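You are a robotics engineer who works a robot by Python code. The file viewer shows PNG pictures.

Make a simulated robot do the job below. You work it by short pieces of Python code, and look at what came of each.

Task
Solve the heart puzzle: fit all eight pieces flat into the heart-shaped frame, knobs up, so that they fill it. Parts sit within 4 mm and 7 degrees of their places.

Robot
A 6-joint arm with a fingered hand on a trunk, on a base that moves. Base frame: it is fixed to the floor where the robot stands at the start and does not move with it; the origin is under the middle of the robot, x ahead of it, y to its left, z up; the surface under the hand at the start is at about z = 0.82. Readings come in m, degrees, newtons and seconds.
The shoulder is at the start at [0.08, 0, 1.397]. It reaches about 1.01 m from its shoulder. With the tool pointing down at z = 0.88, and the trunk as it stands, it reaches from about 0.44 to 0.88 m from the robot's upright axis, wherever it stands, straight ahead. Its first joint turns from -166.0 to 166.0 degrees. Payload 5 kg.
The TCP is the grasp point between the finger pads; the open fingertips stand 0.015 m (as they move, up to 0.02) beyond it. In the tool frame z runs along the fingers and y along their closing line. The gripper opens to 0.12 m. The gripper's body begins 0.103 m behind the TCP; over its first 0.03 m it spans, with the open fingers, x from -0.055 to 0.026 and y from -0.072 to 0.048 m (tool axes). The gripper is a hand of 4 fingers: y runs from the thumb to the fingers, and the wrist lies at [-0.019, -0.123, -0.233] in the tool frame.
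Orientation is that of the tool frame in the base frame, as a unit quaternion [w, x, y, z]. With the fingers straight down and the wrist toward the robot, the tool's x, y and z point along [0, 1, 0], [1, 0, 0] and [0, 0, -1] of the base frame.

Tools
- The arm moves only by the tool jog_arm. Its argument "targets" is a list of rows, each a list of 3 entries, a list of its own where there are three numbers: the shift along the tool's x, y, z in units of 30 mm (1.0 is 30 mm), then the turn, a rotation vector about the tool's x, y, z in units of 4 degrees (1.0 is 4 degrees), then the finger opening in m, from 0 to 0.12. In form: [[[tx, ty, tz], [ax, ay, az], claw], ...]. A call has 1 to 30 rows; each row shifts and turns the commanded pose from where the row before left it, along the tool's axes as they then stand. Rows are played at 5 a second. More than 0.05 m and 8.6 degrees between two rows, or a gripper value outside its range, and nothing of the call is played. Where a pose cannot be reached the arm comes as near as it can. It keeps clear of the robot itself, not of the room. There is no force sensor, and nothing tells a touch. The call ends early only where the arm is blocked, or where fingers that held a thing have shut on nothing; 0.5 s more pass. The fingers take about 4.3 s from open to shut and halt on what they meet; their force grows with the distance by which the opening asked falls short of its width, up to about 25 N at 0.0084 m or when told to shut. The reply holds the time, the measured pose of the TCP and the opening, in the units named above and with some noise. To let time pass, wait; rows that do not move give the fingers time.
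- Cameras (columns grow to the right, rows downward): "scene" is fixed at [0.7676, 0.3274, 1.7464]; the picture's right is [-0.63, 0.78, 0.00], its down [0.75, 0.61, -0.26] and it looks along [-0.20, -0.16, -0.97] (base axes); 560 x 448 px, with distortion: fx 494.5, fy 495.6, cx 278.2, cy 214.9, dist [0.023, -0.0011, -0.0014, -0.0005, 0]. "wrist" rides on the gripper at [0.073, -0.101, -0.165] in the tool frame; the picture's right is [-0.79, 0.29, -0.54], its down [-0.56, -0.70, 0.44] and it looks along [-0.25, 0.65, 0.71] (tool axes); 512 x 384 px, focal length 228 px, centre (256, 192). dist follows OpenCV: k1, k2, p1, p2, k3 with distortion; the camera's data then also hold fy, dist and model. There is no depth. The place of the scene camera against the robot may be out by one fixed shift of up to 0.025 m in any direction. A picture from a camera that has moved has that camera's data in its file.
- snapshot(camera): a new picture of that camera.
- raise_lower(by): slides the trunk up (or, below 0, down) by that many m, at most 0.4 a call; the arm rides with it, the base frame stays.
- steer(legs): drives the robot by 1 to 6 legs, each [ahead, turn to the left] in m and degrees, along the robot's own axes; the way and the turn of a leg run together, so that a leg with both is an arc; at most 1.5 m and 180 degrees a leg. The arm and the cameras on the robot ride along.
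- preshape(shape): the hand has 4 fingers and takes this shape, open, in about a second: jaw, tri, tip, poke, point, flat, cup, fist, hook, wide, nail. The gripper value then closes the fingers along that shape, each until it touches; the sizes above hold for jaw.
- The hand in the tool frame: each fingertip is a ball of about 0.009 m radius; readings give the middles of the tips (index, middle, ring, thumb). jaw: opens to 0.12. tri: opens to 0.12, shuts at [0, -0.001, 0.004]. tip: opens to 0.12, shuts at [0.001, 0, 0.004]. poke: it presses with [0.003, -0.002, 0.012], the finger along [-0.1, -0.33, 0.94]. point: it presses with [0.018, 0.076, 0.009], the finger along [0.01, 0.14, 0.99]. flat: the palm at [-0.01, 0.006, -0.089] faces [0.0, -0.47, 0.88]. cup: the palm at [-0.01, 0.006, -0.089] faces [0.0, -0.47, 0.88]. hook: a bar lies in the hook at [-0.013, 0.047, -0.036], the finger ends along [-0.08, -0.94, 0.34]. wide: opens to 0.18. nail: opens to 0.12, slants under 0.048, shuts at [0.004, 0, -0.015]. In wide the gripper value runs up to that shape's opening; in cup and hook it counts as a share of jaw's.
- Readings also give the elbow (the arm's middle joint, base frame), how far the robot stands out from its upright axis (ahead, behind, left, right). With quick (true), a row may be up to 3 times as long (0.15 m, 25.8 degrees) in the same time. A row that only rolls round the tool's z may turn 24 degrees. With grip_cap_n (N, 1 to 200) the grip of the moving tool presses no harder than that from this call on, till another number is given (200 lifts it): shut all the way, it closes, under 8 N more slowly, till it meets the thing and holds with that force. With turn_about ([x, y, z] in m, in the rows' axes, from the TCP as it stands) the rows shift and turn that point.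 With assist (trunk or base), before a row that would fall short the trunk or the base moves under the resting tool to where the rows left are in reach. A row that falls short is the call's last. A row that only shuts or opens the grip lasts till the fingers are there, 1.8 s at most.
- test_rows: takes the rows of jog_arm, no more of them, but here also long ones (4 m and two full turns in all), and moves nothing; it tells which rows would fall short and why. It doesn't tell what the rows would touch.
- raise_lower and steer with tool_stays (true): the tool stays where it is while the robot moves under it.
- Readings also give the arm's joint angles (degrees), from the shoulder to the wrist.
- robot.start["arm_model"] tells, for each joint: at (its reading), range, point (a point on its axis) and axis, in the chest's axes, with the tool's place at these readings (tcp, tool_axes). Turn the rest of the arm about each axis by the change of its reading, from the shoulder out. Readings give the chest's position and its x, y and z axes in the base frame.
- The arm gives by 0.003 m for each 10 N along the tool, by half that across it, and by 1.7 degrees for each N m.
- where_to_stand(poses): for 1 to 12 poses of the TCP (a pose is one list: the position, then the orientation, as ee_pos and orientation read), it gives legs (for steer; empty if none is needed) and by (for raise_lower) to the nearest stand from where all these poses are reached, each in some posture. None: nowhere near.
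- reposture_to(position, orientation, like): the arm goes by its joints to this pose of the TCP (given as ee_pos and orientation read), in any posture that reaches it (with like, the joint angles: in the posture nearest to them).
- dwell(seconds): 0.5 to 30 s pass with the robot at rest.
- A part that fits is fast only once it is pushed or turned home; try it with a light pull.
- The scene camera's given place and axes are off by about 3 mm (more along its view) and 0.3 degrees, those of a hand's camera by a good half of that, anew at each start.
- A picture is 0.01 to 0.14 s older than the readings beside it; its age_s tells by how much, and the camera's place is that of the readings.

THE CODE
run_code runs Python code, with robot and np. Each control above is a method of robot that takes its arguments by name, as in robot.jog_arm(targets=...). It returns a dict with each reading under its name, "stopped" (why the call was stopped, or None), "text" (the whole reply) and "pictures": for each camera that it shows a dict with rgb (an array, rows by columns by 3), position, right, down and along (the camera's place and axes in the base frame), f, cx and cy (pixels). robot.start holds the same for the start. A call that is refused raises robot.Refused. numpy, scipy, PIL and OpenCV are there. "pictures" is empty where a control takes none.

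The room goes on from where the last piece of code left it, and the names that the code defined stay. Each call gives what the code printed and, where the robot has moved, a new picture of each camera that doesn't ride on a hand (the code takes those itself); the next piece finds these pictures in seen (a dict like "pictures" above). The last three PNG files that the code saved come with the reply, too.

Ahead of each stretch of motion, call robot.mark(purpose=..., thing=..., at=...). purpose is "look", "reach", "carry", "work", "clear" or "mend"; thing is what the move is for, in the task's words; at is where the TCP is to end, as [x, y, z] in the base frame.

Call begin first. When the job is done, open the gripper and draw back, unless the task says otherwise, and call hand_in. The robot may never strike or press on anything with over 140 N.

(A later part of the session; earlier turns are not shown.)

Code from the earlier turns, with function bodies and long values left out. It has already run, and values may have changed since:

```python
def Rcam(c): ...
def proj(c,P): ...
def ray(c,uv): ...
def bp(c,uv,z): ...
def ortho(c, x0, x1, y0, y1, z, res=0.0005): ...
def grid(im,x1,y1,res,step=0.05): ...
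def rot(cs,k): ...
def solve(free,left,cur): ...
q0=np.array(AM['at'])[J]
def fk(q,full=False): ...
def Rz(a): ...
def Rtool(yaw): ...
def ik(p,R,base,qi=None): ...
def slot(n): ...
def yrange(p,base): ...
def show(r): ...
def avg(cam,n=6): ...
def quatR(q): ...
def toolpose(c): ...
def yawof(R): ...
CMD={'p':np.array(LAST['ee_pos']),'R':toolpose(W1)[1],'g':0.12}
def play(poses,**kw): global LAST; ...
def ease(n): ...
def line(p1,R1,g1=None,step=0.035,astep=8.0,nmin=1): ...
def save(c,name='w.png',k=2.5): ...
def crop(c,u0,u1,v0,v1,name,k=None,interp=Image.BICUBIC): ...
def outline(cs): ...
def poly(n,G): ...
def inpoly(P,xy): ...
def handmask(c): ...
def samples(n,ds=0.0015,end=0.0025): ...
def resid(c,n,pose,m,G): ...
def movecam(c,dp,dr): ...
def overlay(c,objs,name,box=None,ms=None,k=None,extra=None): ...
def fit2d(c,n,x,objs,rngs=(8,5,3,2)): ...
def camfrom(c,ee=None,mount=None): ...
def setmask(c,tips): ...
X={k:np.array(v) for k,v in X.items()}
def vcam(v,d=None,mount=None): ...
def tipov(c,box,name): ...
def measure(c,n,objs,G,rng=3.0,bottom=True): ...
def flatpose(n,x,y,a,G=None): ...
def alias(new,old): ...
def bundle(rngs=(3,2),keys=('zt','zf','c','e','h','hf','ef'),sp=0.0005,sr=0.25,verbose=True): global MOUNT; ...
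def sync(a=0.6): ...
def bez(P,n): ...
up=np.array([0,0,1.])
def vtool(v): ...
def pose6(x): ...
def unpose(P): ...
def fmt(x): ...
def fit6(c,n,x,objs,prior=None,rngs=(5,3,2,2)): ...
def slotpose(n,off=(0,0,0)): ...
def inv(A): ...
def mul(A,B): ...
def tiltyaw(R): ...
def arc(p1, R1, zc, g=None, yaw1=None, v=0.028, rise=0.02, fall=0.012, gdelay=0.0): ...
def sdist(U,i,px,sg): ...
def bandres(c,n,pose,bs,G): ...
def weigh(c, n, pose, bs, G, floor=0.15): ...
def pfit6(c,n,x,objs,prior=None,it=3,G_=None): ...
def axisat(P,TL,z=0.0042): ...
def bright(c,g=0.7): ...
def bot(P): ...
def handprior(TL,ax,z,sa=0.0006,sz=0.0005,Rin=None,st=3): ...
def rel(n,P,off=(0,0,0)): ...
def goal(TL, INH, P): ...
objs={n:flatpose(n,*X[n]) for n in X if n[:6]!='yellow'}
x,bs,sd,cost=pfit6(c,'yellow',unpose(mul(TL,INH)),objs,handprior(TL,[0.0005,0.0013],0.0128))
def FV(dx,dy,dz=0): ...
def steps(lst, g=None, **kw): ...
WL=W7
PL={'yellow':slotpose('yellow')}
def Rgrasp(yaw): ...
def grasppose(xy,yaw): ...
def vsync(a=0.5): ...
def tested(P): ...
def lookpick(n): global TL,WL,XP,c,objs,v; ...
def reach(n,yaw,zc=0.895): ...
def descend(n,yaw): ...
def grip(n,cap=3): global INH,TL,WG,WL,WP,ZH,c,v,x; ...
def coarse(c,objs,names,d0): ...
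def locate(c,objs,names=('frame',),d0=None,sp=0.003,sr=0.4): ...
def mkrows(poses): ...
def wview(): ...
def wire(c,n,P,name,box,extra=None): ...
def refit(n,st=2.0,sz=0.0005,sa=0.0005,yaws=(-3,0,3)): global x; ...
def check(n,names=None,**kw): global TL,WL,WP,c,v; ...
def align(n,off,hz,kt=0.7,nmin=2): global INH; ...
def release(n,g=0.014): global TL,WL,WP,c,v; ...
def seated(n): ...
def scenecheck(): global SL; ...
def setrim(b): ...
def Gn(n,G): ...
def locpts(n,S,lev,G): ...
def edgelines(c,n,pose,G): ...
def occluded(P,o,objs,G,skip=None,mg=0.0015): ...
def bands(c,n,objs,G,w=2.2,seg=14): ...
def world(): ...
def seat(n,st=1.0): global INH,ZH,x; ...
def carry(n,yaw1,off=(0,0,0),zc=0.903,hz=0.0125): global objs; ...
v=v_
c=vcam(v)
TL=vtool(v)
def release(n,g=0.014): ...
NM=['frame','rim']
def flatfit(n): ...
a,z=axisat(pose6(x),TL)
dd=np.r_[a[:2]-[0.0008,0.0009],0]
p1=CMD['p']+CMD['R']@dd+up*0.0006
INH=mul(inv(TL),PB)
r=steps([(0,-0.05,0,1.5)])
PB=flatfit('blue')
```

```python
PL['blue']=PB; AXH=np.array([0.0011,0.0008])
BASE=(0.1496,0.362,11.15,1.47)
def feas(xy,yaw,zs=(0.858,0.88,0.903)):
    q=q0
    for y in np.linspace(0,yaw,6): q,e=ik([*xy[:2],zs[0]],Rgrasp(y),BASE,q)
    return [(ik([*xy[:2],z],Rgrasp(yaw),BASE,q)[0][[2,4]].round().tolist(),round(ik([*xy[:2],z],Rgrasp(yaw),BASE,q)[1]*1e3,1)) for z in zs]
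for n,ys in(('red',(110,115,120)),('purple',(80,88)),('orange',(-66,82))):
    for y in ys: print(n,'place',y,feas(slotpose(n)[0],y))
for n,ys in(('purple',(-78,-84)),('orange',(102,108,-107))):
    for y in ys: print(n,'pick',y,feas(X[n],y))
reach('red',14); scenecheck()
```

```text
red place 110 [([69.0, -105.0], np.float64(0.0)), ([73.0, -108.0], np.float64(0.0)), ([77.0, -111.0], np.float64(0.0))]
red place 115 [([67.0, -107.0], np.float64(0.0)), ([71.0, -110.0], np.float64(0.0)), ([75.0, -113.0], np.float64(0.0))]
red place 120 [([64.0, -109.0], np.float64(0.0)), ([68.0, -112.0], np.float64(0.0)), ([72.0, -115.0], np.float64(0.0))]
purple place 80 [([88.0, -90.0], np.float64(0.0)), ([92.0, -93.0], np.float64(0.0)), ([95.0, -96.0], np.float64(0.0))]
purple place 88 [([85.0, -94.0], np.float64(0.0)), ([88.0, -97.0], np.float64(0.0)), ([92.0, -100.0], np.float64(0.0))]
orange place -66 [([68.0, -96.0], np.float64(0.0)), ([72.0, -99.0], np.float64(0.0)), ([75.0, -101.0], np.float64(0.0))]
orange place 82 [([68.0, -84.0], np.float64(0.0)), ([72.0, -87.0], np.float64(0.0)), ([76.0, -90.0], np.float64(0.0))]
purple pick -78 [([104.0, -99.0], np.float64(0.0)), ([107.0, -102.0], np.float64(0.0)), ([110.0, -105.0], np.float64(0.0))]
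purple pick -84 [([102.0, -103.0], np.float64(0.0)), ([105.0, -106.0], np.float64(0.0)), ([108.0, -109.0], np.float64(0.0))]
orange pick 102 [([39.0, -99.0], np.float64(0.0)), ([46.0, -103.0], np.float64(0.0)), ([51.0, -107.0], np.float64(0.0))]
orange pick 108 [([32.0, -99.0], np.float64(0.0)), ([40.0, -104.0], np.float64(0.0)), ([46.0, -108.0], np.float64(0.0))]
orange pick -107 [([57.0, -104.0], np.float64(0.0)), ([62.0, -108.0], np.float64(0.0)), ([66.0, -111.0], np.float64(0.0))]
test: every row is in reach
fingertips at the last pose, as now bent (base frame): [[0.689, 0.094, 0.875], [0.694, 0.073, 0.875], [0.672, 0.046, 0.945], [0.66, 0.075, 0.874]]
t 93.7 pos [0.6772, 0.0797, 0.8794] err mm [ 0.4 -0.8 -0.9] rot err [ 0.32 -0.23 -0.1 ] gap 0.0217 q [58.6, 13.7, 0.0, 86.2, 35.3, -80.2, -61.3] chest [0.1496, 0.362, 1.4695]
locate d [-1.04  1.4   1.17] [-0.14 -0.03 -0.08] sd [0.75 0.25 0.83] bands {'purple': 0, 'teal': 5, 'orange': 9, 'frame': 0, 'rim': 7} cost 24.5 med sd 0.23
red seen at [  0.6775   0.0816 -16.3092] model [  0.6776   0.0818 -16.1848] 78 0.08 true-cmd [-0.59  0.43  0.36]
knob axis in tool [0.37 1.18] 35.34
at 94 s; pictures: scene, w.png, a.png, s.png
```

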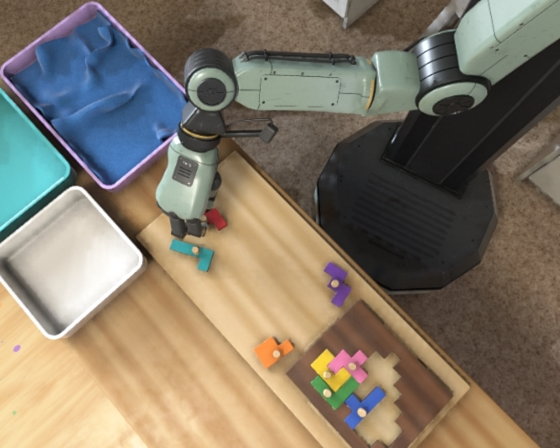

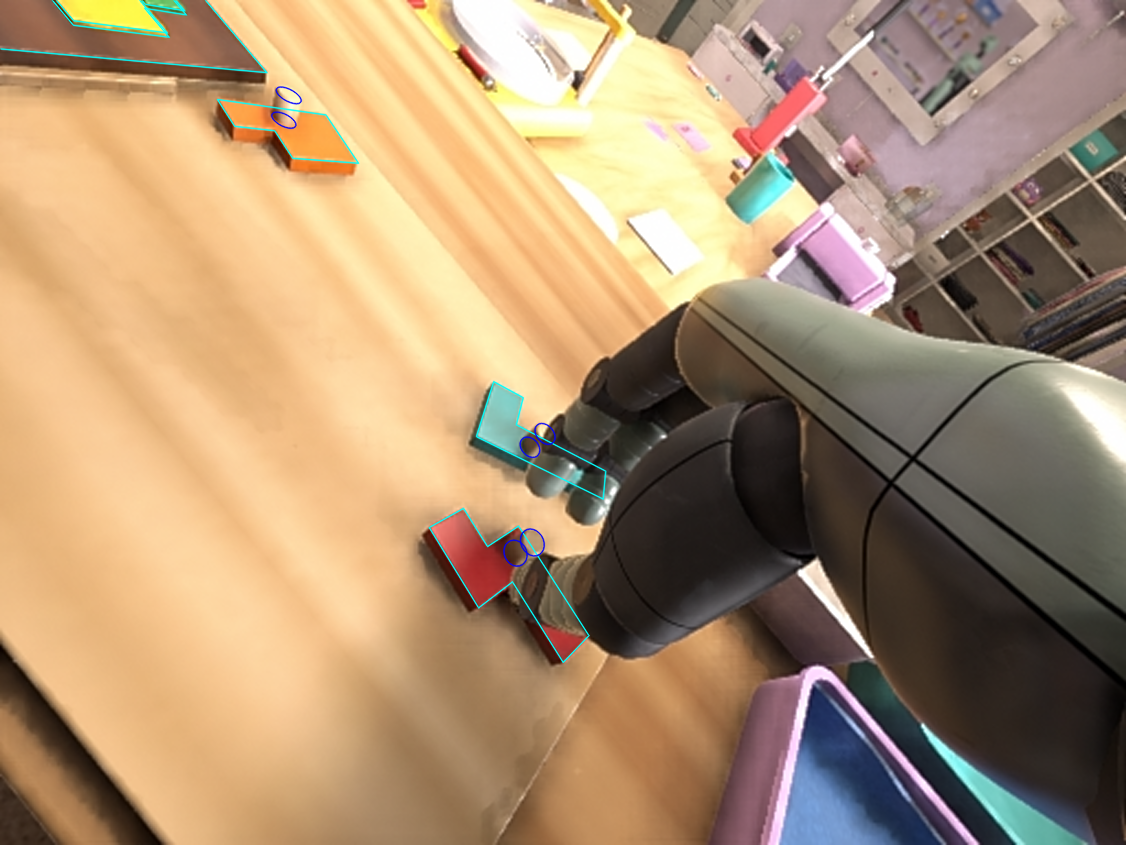

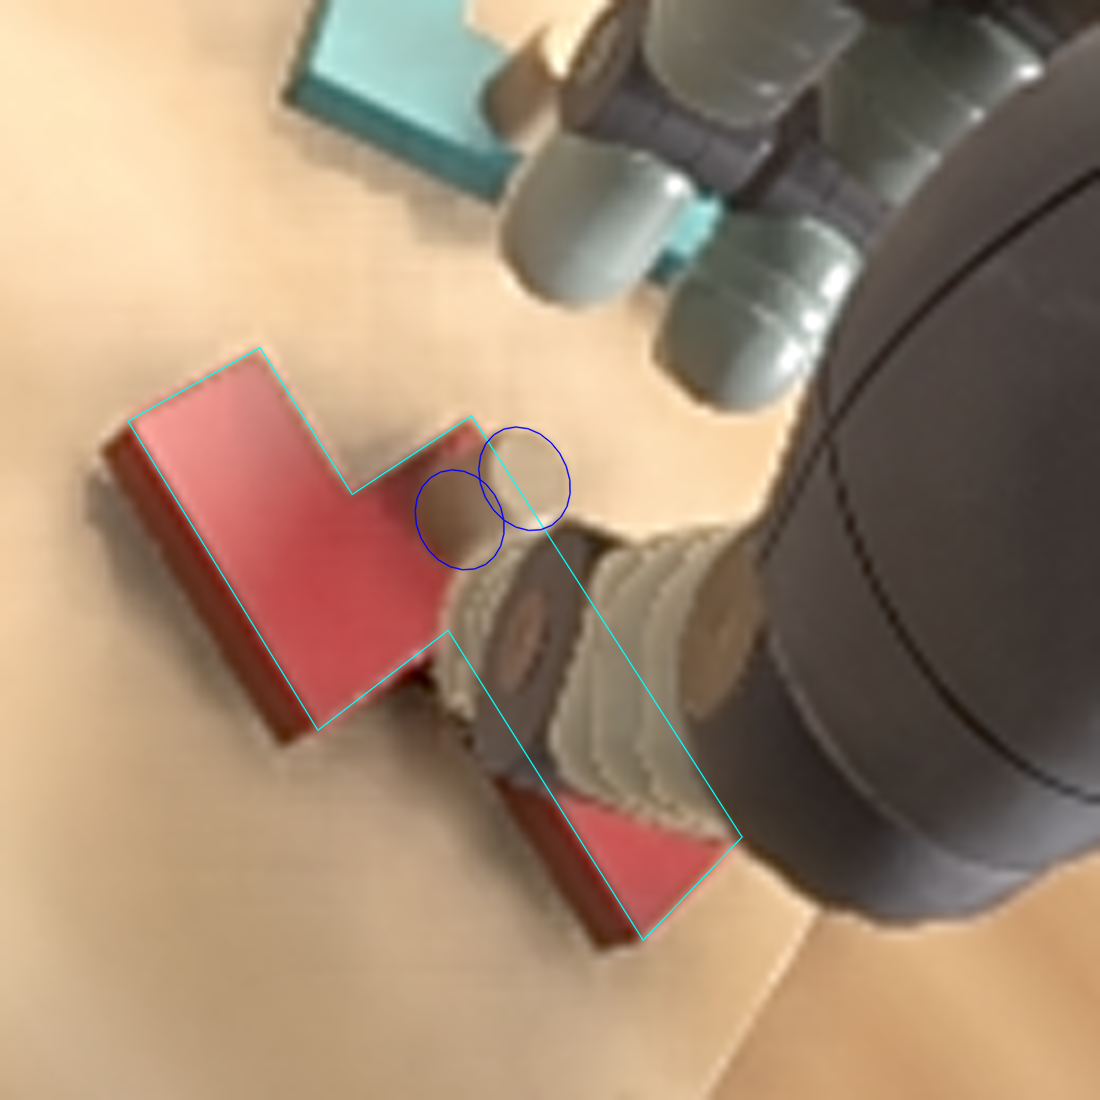

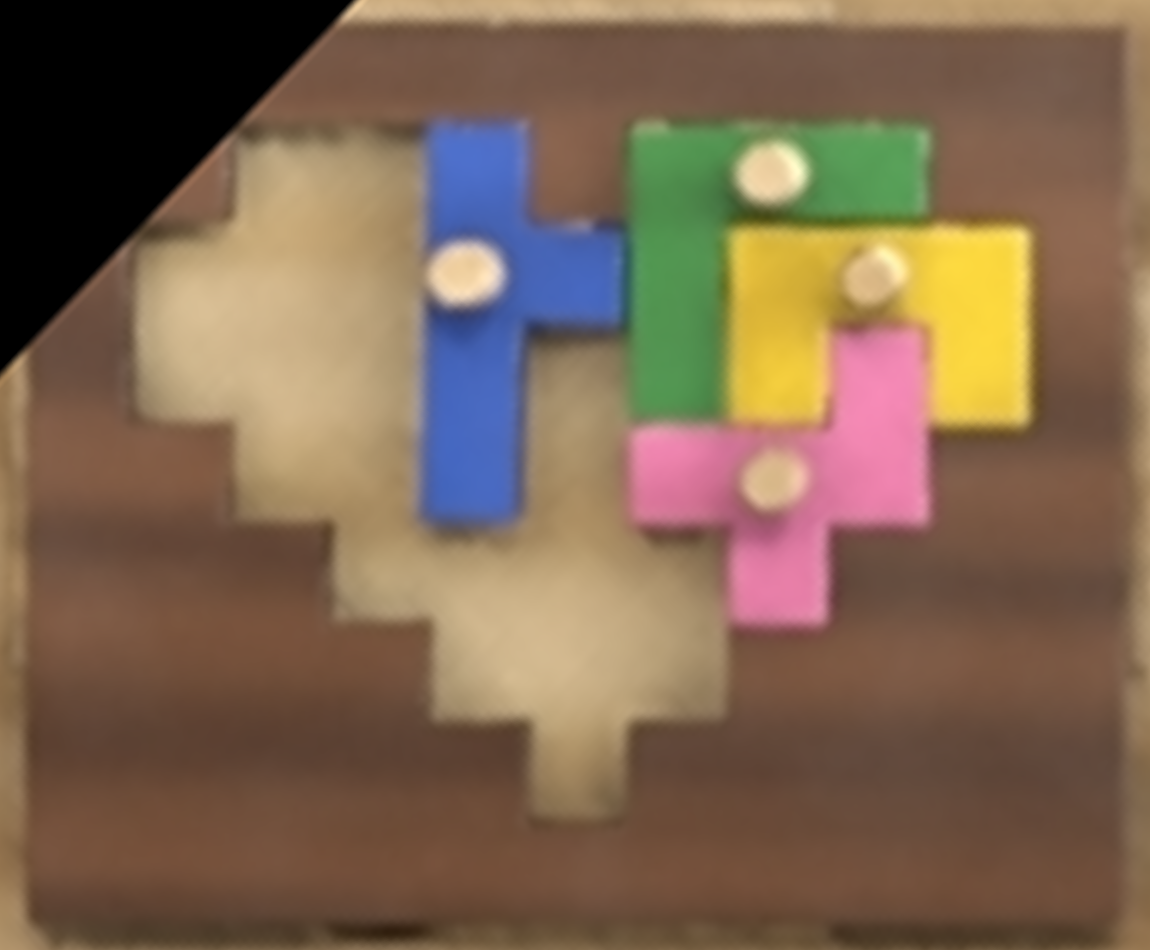

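```python
def grip(n,cap=3):
    global v,c,TL,WL,WP,x,INH,ZH,WG,XP
    d_wo=v['d'].copy(); oo=world(); v=locate(WL,oo,[k for k in oo if k not in PL],d0=v['d']); c=vcam(v); TL=vtool(v); bias=v['d']-d_wo
    XP,m,e=fit2d(c,n,XP,objs,(3,2,2)); objs[n]=flatpose(n,*XP)
    a,z=axisat(objs[n],TL); dd=np.r_[a[:2]-AXH,0]; print('before closing',(a[:2]*1e3).round(2),round(z*1e3,2))
    assert np.linalg.norm(dd)<0.003
    P=[(CMD['p']+CMD['R']@dd*0.7,CMD['R'],0.0)]*2 if abs(dd[0])>0.0006 or abs(dd[1])>0.0012 else [(CMD['p'],CMD['R'],0.0)]
    r=play(P,grip_cap_n=cap); print(r['fingertips'])
    WP=WL; WL=wview(); WG=WL; v=locate(WL,objs,[k for k in objs if k!=n and k not in PL],d0=v['d']); v['d']+=bias; c=vcam(v); TL=vtool(v)
    seat(n)
descend('red',14); grip('red')
```

```text
t 95.0 pos [0.6769, 0.0777, 0.8569] err mm [-0.5 -2.2 -1.1] rot err [ 0.23 -0.16 -0.1 ] gap 0.0187 q [58.6, 13.9, 0.0, 82.3, 35.6, -77.1, -63.4] chest [0.1495, 0.3621, 1.4695]
locate d [0.31 2.07 1.95] [-0.11 -0.14 -0.13] sd [0.77 0.21 0.78] bands {'purple': 0, 'teal': 5, 'orange': 10, 'frame': 0, 'rim': 7} cost 27.5 med sd 0.24
red seen at [  0.6776   0.0816 -16.5357] model [  0.6776   0.0818 -16.1848] 69 0.09 true-cmd [-0.12 -0.3   1.  ]
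knob axis in tool [1.94 0.57] 13.62
locate d [0.51 2.11 1.7 ] [-0.07 -0.17 -0.1 ] sd [0.25 0.15 0.36] bands {'purple': 0, 'red': 9, 'teal': 5, 'orange': 10, 'frame': 0, 'rim': 7} cost 40.9 med sd 0.27
before closing [2.02 0.43] 13.36
t 96.7 pos [0.6766, 0.0789, 0.8573] err mm [-0.4 -1.5 -0.7] rot err [ 0.23 -0.16 -0.1 ] gap 0.0008 q [58.6, 13.7, 0.0, 82.7, 35.5, -77.3, -63.3] chest [0.1491, 0.3621, 1.4695]
[[0.0105, 0.0111, 0.0042], [-0.0116, 0.0101, 0.0052], [-0.0325, -0.008, -0.0715], [0.0006, -0.0118, 0.0035]]
locate d [0.07 1.39 1.9 ] [-0.11 -0.13 -0.07] sd [0.74 0.2  0.76] bands {'purple': 0, 'teal': 6, 'orange': 9, 'frame': 0, 'rim': 7} cost 26.5 med sd 0.24
edge fit xyz [0.21 0.36 0.09] tilt [0.16 0.51] yaw 0.61
moved by xyz [0.18 0.35 0.07] tilt [0.07 0.37] yaw 0.36 cost 13.1 9 axis [1.67 1.16] 13.68 | sd xyz [0.26 0.21 0.29] tilt [0.58 0.72] yaw 0.43
at 97 s; pictures: scene, w.png, a.png, b.png
```

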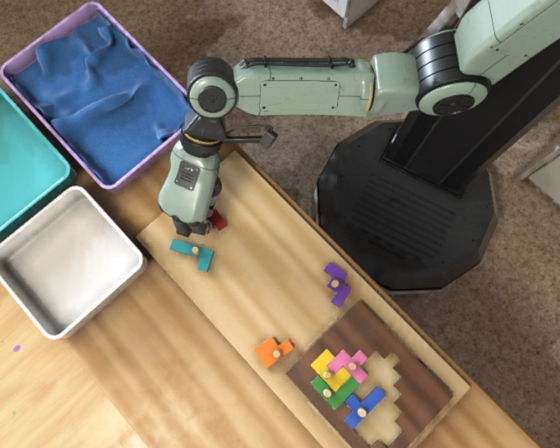

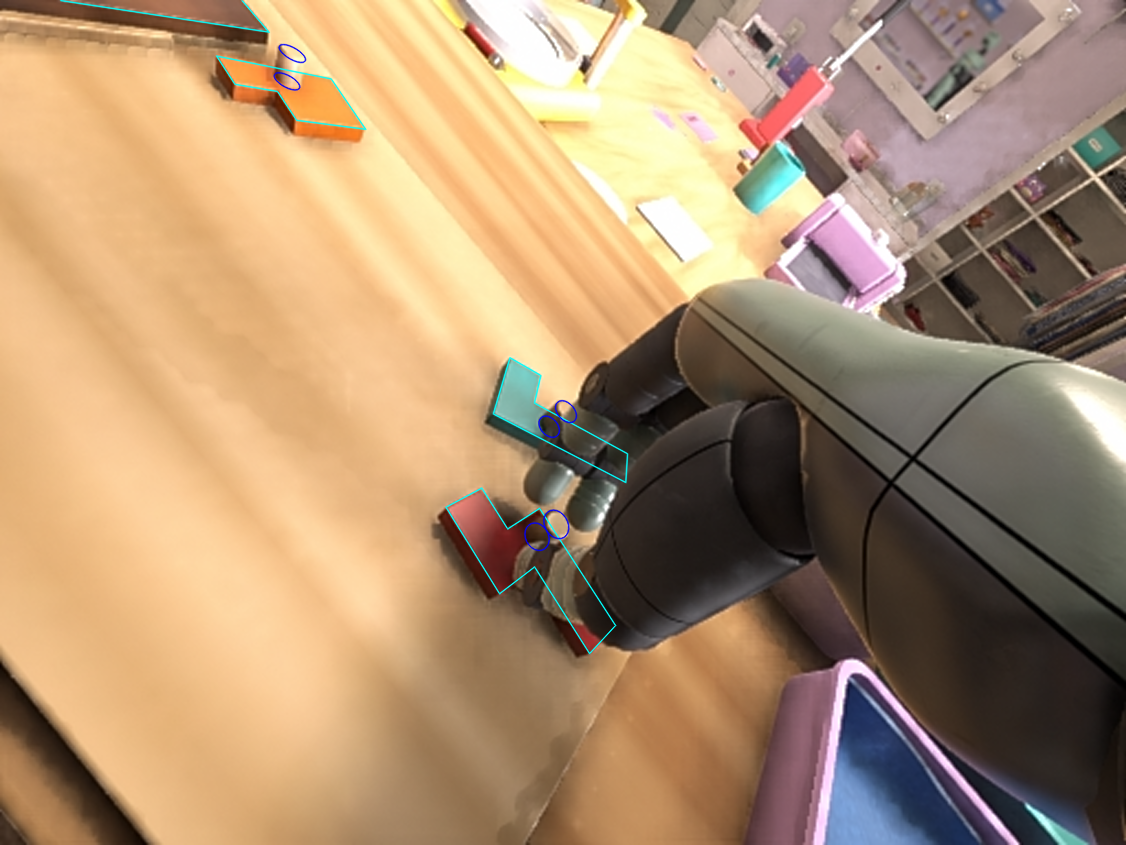

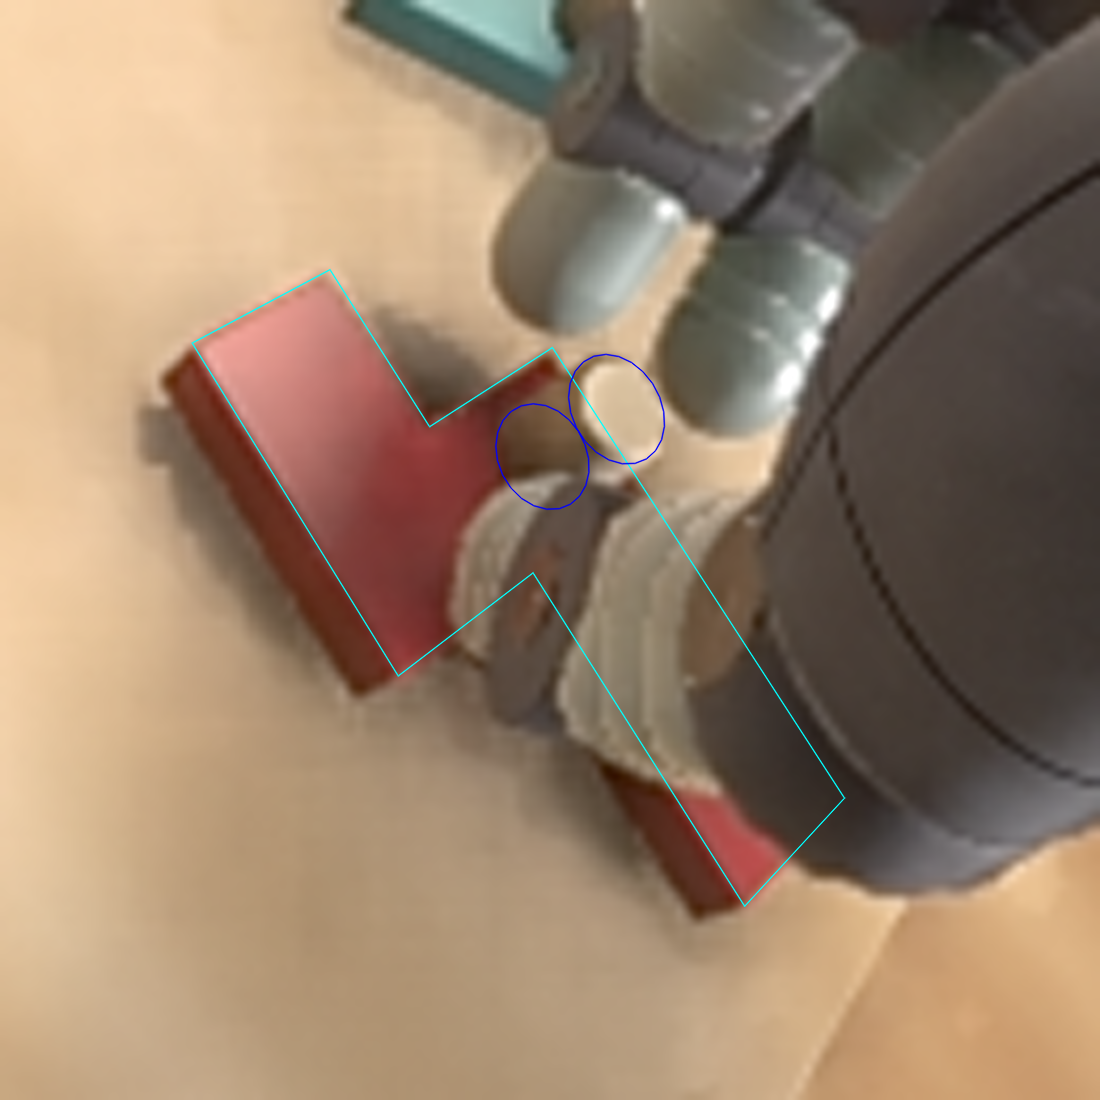

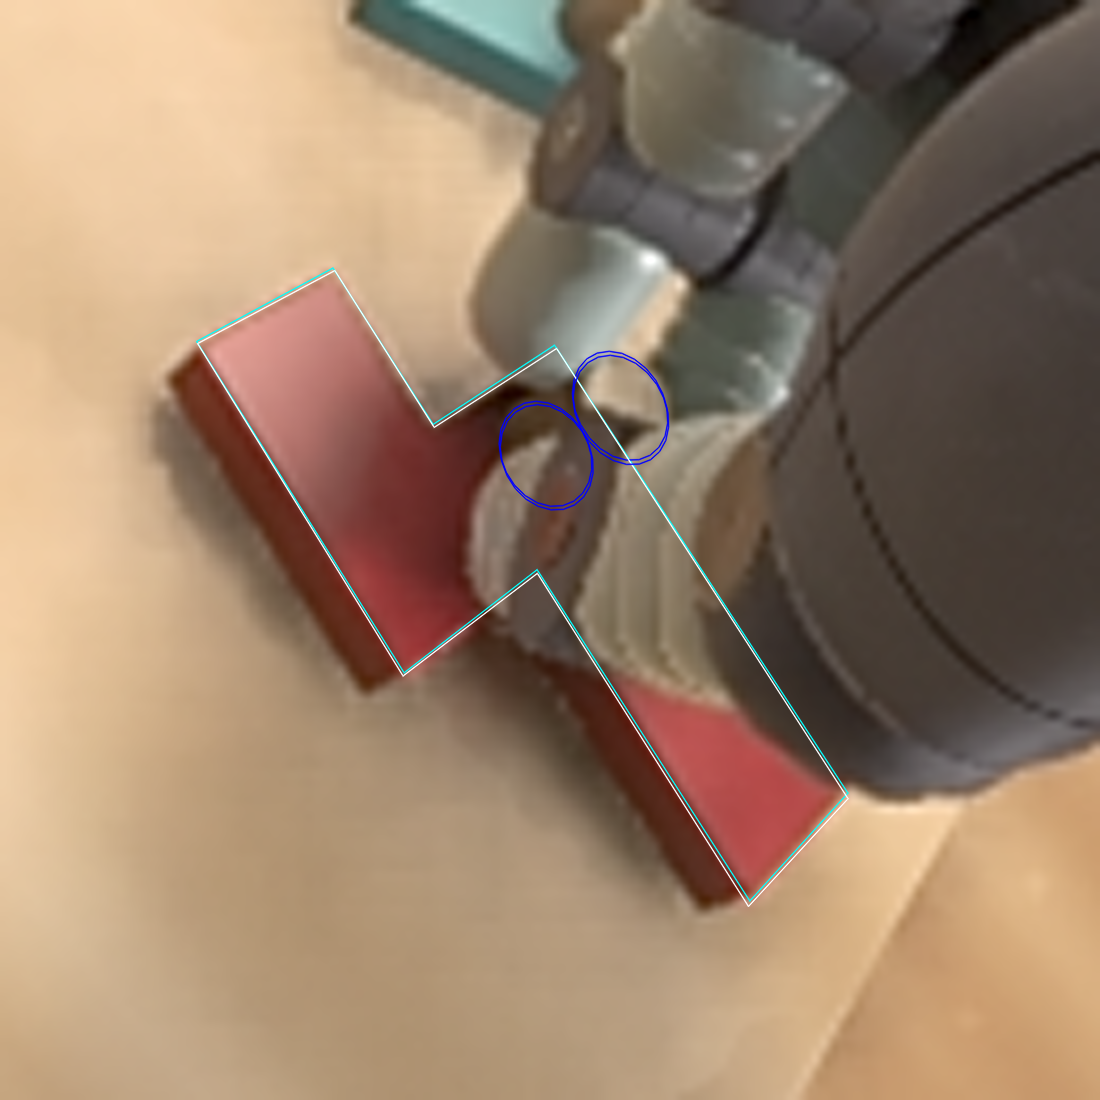

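```python
carry('red',113,(0.00025,0.0006,0))
Pin=mul(inv(TL),pose6(x))
for nm in(['frame','rim','yellow','green','pink'],['frame','yellow','green','pink']):
    v_=locate(WL,objs,nm); print('   ',fmt(rel('red',mul(vtool(v_),Pin))))
```

```text
place yaw (array([0.05992679, 0.02359992]), np.float64(112.78278439286402))
test: every row is in reach
fingertips at the last pose, as now bent (base frame): [[0.688, 0.49, 0.87], [0.708, 0.498, 0.87], [0.736, 0.485, 0.944], [0.707, 0.473, 0.869]]
t 101.3 pos [0.7021, 0.4853, 0.8732] err mm [ 1.6 -3.2 -2.6] rot err [ 0.02  0.05 -0.05] gap 0.0003 q [12.5, 24.4, 0.0, 69.0, 38.8, -108.0, -106.5] chest [0.1497, 0.3621, 1.4695]
[[0.0105, 0.0111, 0.0042], [-0.0104, 0.0093, 0.0046], [-0.0315, -0.0069, -0.0723], [0.0007, -0.011, 0.0042]]
locate d [-0.48 -0.58 -0.32] [-0.03  0.1  -0.03] sd [0.23 0.16 0.21] bands {'frame': 6, 'rim': 18} cost 33.4 med sd 0.27
rigid xyz [-0.7   0.16  9.77] tilt [-0.03  0.14] yaw -0.08  true-cmd [-0.97 -0.32 -2.73] [-0.01  0.14 -0.08]
edge  xyz [ 0.16 -0.58  9.66] tilt [-1.83 -0.7 ] yaw -6.03
photo xyz [-0.24 -0.26  9.42] tilt [-0.47 -0.99] yaw -5.93 cost 16.5 9 axis [1.61 0.72] 13.99 | sd xyz [0.19 0.34 0.38] tilt [1.46 0.76] yaw 0.54
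locate d [-0.34  0.09 -0.77] [ 0.03 -0.03  0.03] sd [0.09 0.07 0.18] bands {'frame': 6, 'rim': 18, 'yellow': 16, 'green': 11, 'pink': 17} cost 91.2 med sd 0.29
    xyz [0.05 0.27 9.08] tilt [-1.07 -0.96] yaw -5.93
locate d [-0.43  0.01 -0.73] [-0.   -0.01  0.12] sd [0.11 0.12 0.22] bands {'frame': 6, 'yellow': 16, 'green': 11, 'pink': 17} cost 65.7 med sd 0.27
    xyz [-0.04  0.17  9.13] tilt [-1.11 -0.95] yaw -5.83
at 101 s; pictures: scene, a.png, b.png, w.png
```

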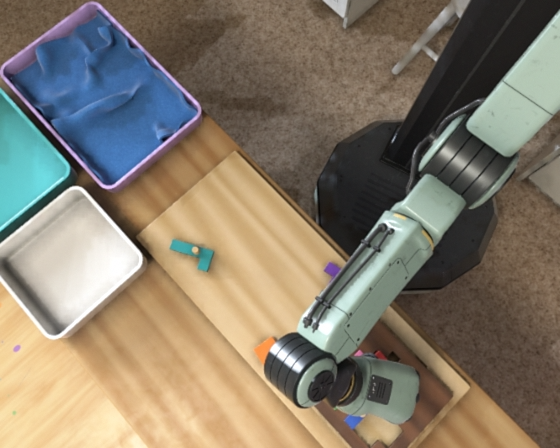

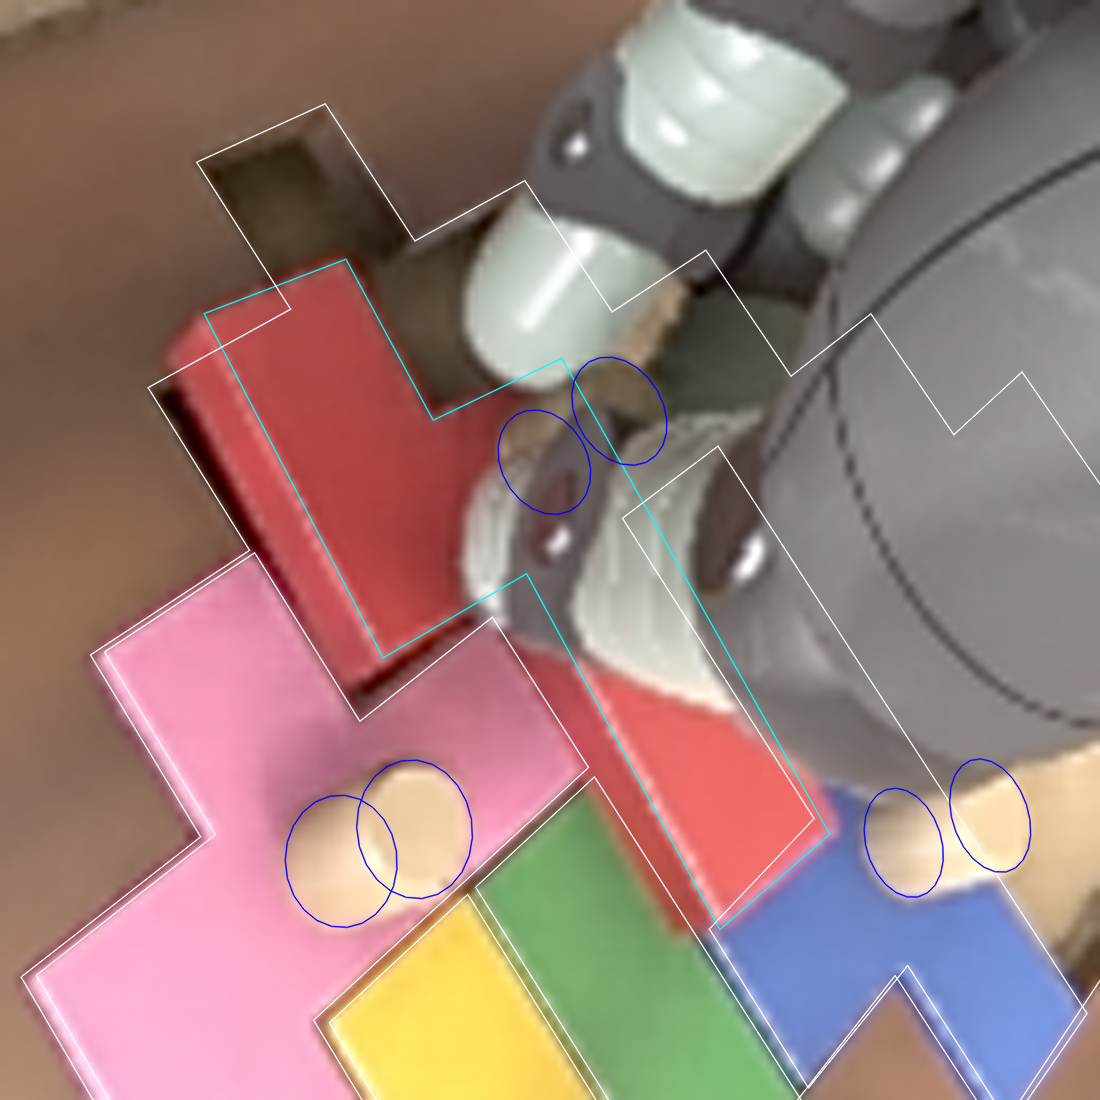

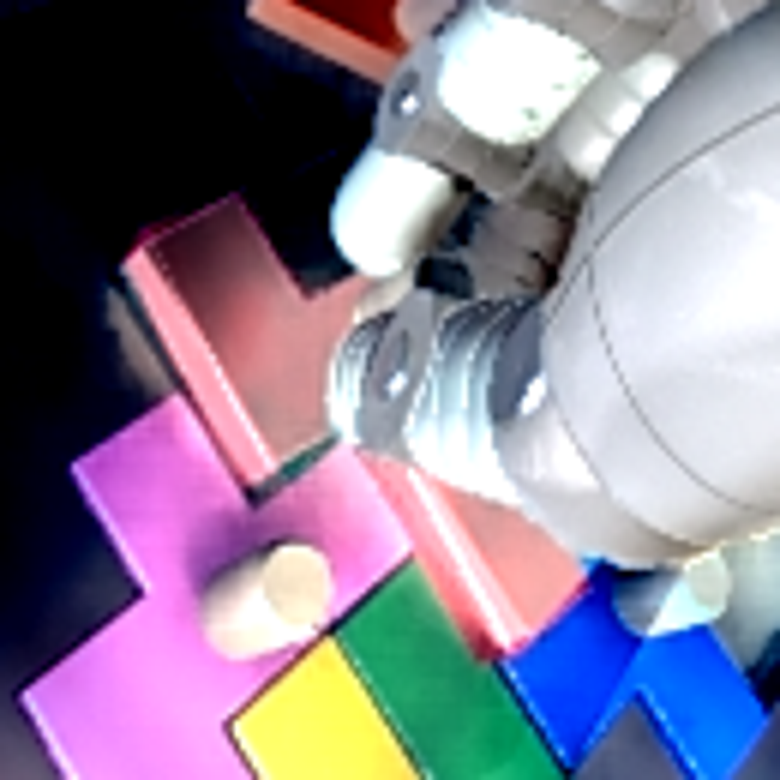

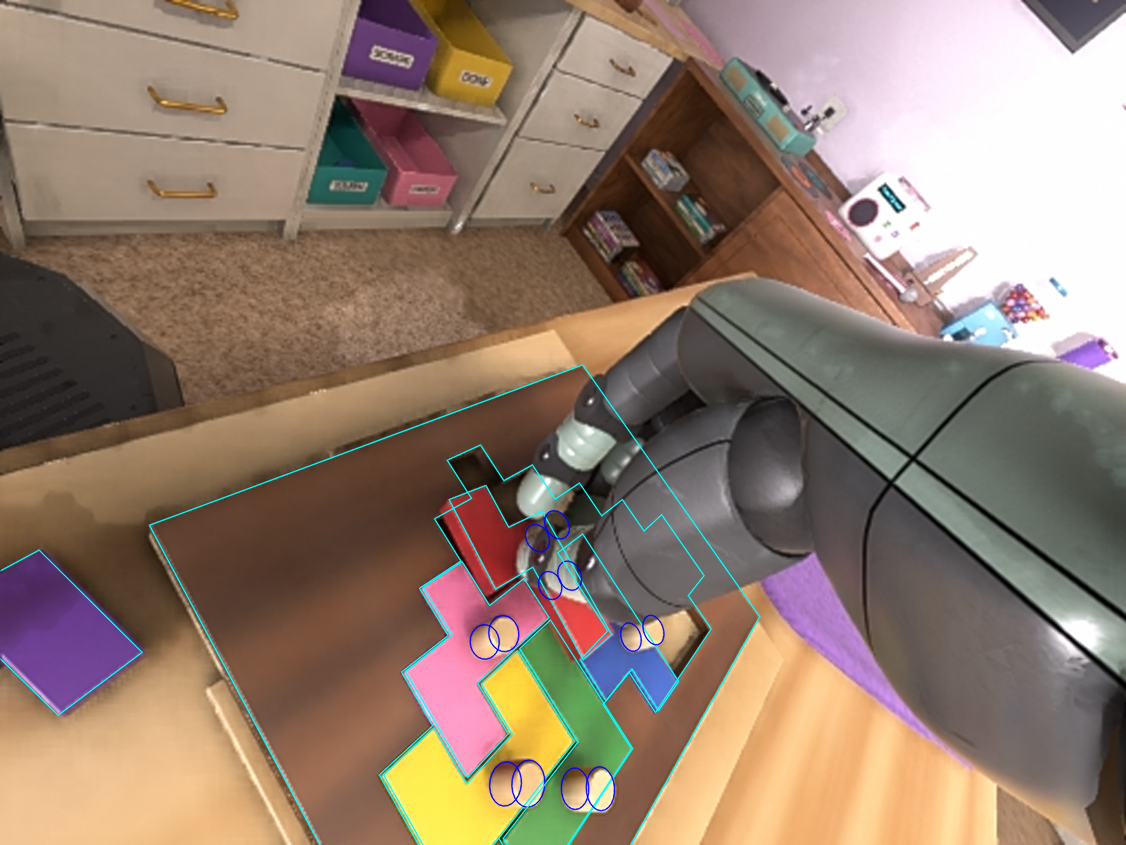

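```python
NM=['frame','rim','yellow','green','pink']; INH=Pin
r=steps([(0.1,0.2,1.3,2.5),(0.2,0.4,1.3,5.9)]); print(r['fingertips']); check('red',NM)
```

```text
t 102.1 pos [0.7022, 0.4849, 0.8739] err mm [ 1.5 -4.  -3.2] rot err [ 0.13 -0.23 -0.31] gap 0.0003 q [11.7, 26.3, 0.0, 66.3, 37.5, -110.3, -111.3] chest [0.1499, 0.3621, 1.4694]
[[0.0105, 0.0111, 0.0042], [-0.0104, 0.0093, 0.0046], [-0.0315, -0.0069, -0.0723], [0.0007, -0.011, 0.0042]]
locate d [ 0.18  0.56 -0.06] [-0.05  0.17  0.08] sd [0.09 0.07 0.16] bands {'frame': 7, 'rim': 19, 'yellow': 19, 'green': 14, 'pink': 19} cost 102.9 med sd 0.28
rigid xyz [ 0.42  0.29 10.51] tilt [-0.93 -1.14] yaw -0.24  true-cmd [-0.72  0.09 -3.06] [ 0.08 -0.06 -0.23]
edge  xyz [ 0.14 -0.15 10.45] tilt [-2.67  0.41] yaw -0.65
photo xyz [ 0.07  0.13 10.42] tilt [-1.48  0.77] yaw -0.24 cost 16.0 9 axis [1.49 0.53] 13.94 | sd xyz [0.19 0.33 0.38] tilt [1.35 0.84] yaw 0.63
at 102 s; pictures: scene, a.png, b.png
```

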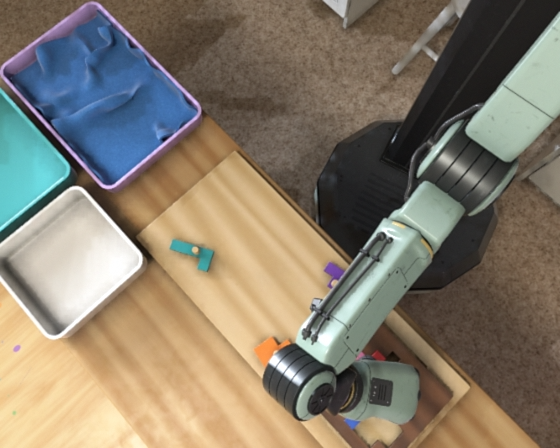

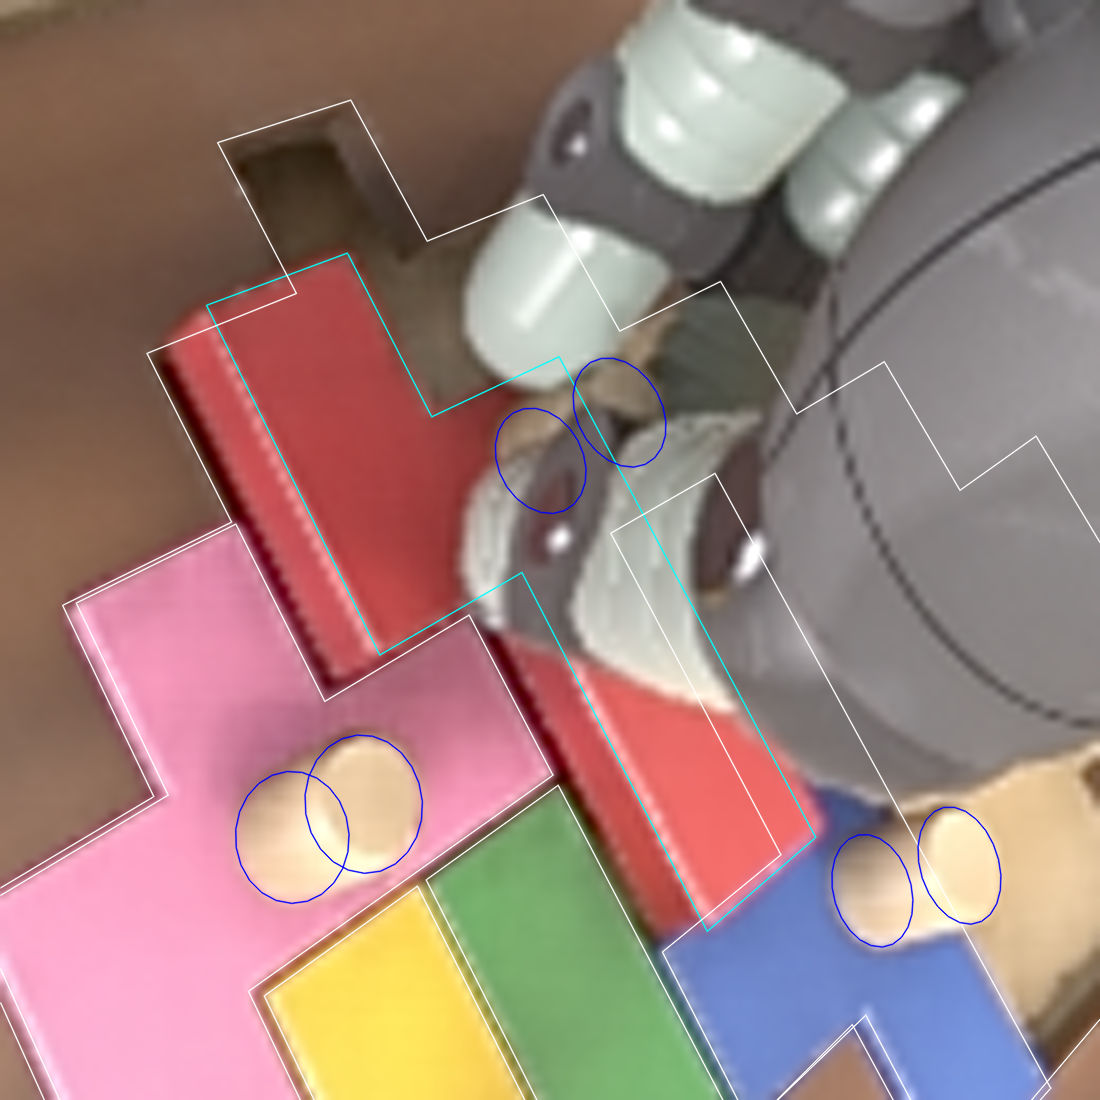

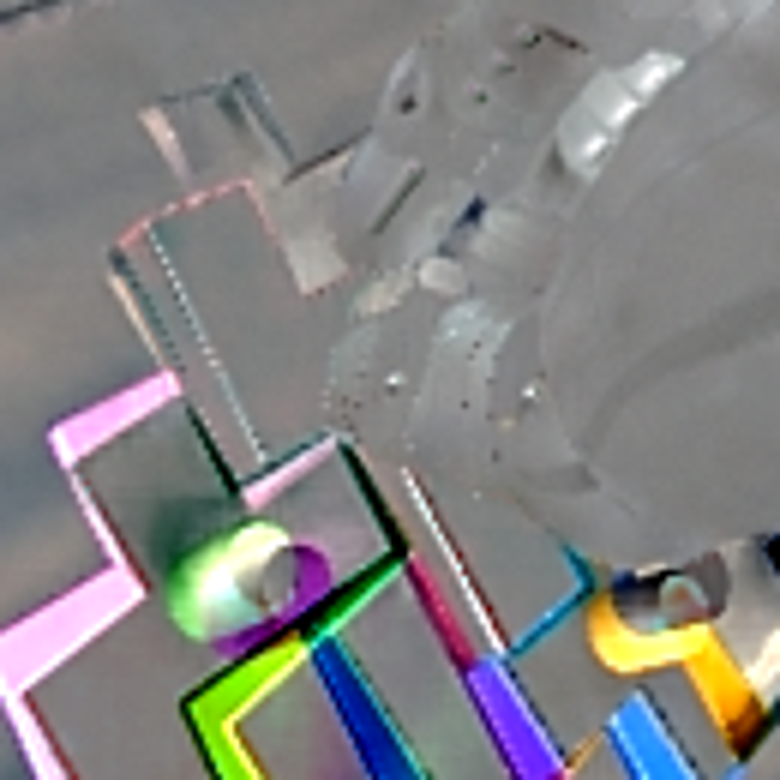

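```python
INH=mul(inv(TL),pose6(x))
r=steps([(0.1,0.6,-0.8,0.4),(0.1,0.6,-3.2,0.4),(0.1,0.6,-6.3,0.4)]); print(r['fingertips']); check('red',NM)
```

```text
t 102.9 pos [0.7028, 0.4858, 0.8723] err mm [ 1.9 -3.6  1.5] rot err [-0.08 -0.3  -0.13] gap 0.0042 q [11.6, 26.7, 0.0, 65.2, 37.2, -109.9, -112.2] chest [0.1494, 0.3623, 1.4708]
[[0.0119, 0.012, 0.0047], [-0.0112, 0.0109, 0.0051], [-0.0315, -0.0069, -0.0723], [0.0001, -0.0115, 0.0025]]
locate d [ 0.26 -0.37 -0.49] [0.18 0.19 0.05] sd [0.09 0.06 0.16] bands {'frame': 7, 'rim': 19, 'yellow': 19, 'green': 14, 'pink': 18} cost 99.4 med sd 0.27
rigid xyz [0.79 0.02 8.38] tilt [-2.07  0.52] yaw 0.11  true-cmd [-0.23 -0.53  1.19] [ 0.09 -0.11 -0.08]
edge  xyz [0.59 0.47 9.06] tilt [-3.62 -1.39] yaw 2.26
photo xyz [0.08 0.77 8.77] tilt [-0.51  0.5 ] yaw 3.69 cost 16.7 9 axis [1.81 1.31] 13.6 | sd xyz [0.21 0.31 0.38] tilt [1.33 0.85] yaw 0.61
at 103 s; pictures: scene, a.png, b.png
```

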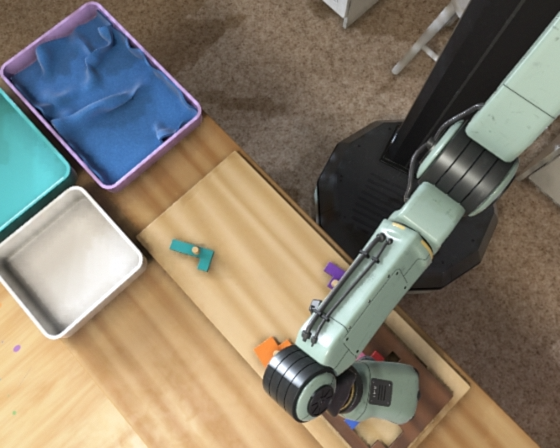

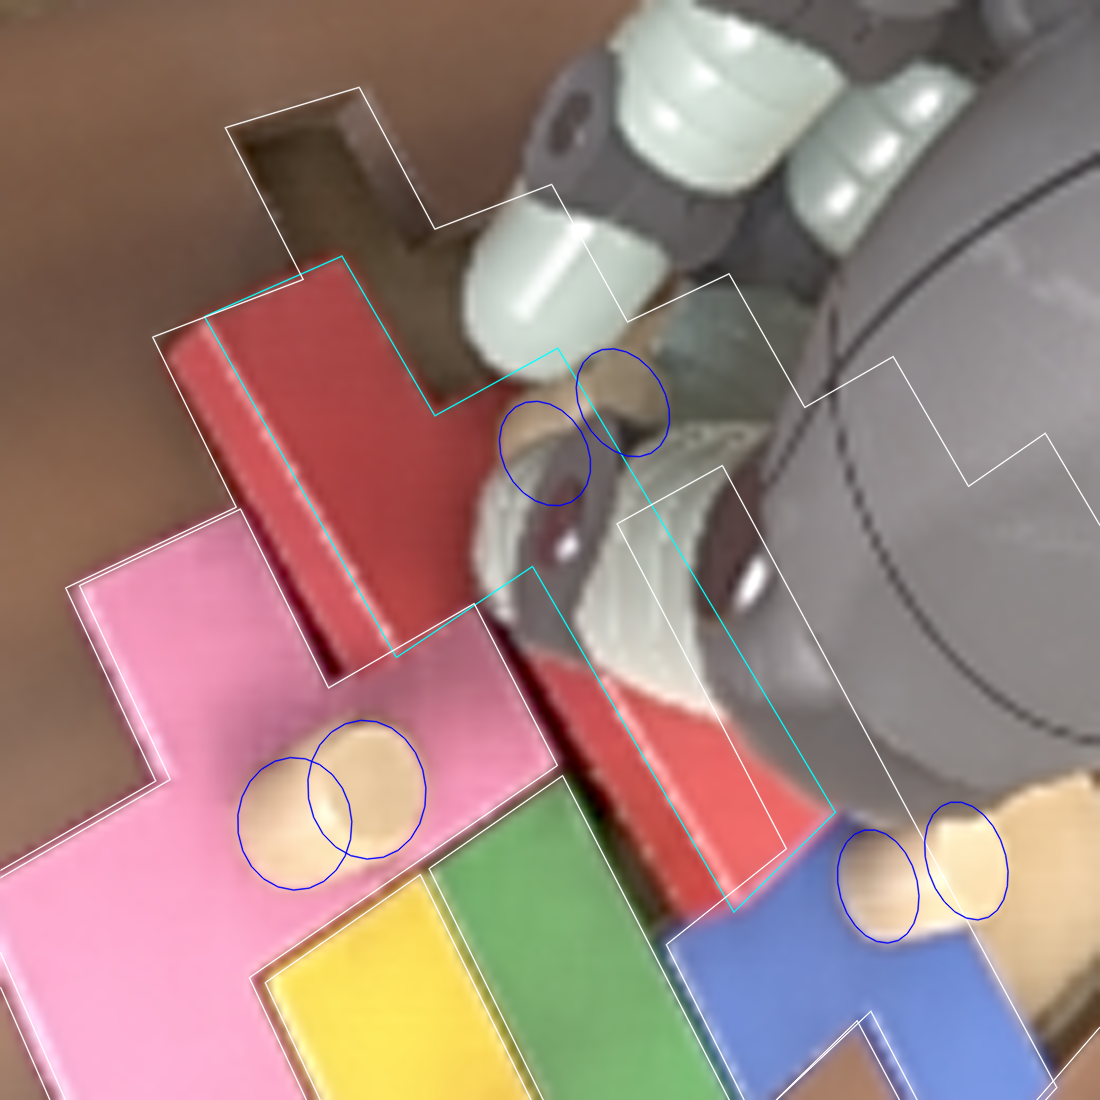

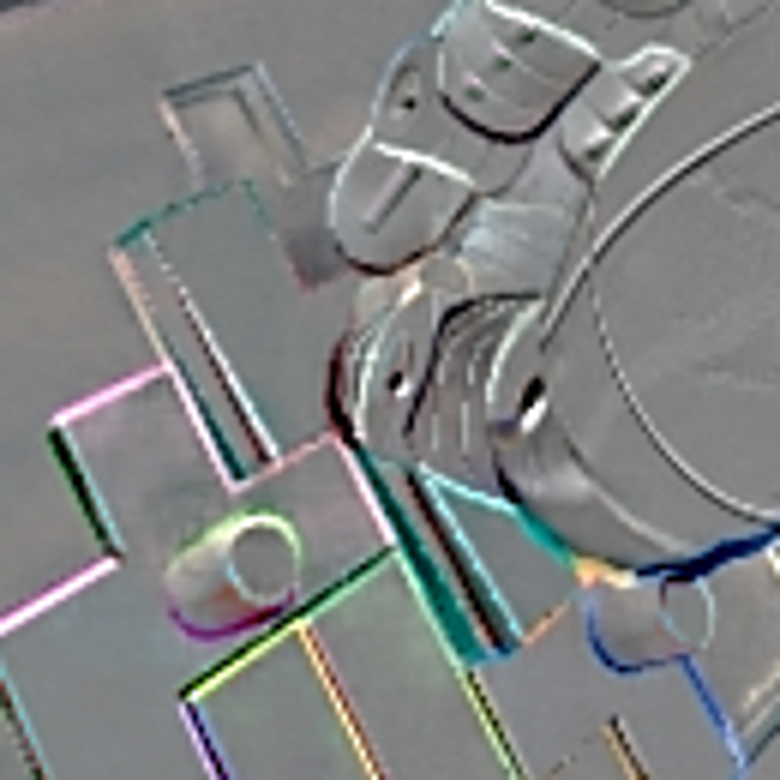

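```python
robot.mark(purpose='mend',thing='red piece',at=(CMD['p']+up*0.0055).tolist())
INH=mul(inv(TL),pose6(x))
r=steps([(0,0,3.5,0),(-0.2,0,5.7,-1.5)]); print(r['fingertips']); check('red',NM)
```

```text
t 103.7 pos [0.7012, 0.4846, 0.8754] err mm [ 0.5 -4.9 -1.1] rot err [0.17 0.04 0.07] gap 0.0041 q [11.9, 26.1, 0.0, 66.4, 37.9, -110.0, -110.6] chest [0.1497, 0.3631, 1.4704]
[[0.0129, 0.0113, 0.0055], [-0.0108, 0.0097, 0.0043], [-0.0315, -0.0069, -0.0723], [0.0001, -0.0115, 0.0025]]
locate d [ 0.55  0.7  -1.34] [ 0.06  0.07 -0.  ] sd [0.09 0.07 0.17] bands {'frame': 7, 'rim': 19, 'yellow': 19, 'green': 14, 'pink': 19} cost 103.8 med sd 0.29
rigid xyz [-0.96  0.42 11.19] tilt [-1.96 -0.16] yaw 1.63  true-cmd [-1.3  -0.68 -2.24] [0.23 0.12 0.07]
edge  xyz [-0.53  0.08 11.14] tilt [-3.34 -0.26] yaw 1.71
photo xyz [-1.1   0.25 11.07] tilt [-2.75  1.59] yaw 3.31 cost 15.8 9 axis [1.56 1.22] 13.55 | sd xyz [0.21 0.33 0.38] tilt [1.33 0.87] yaw 0.70
at 104 s; pictures: scene, a.png, b.png
```

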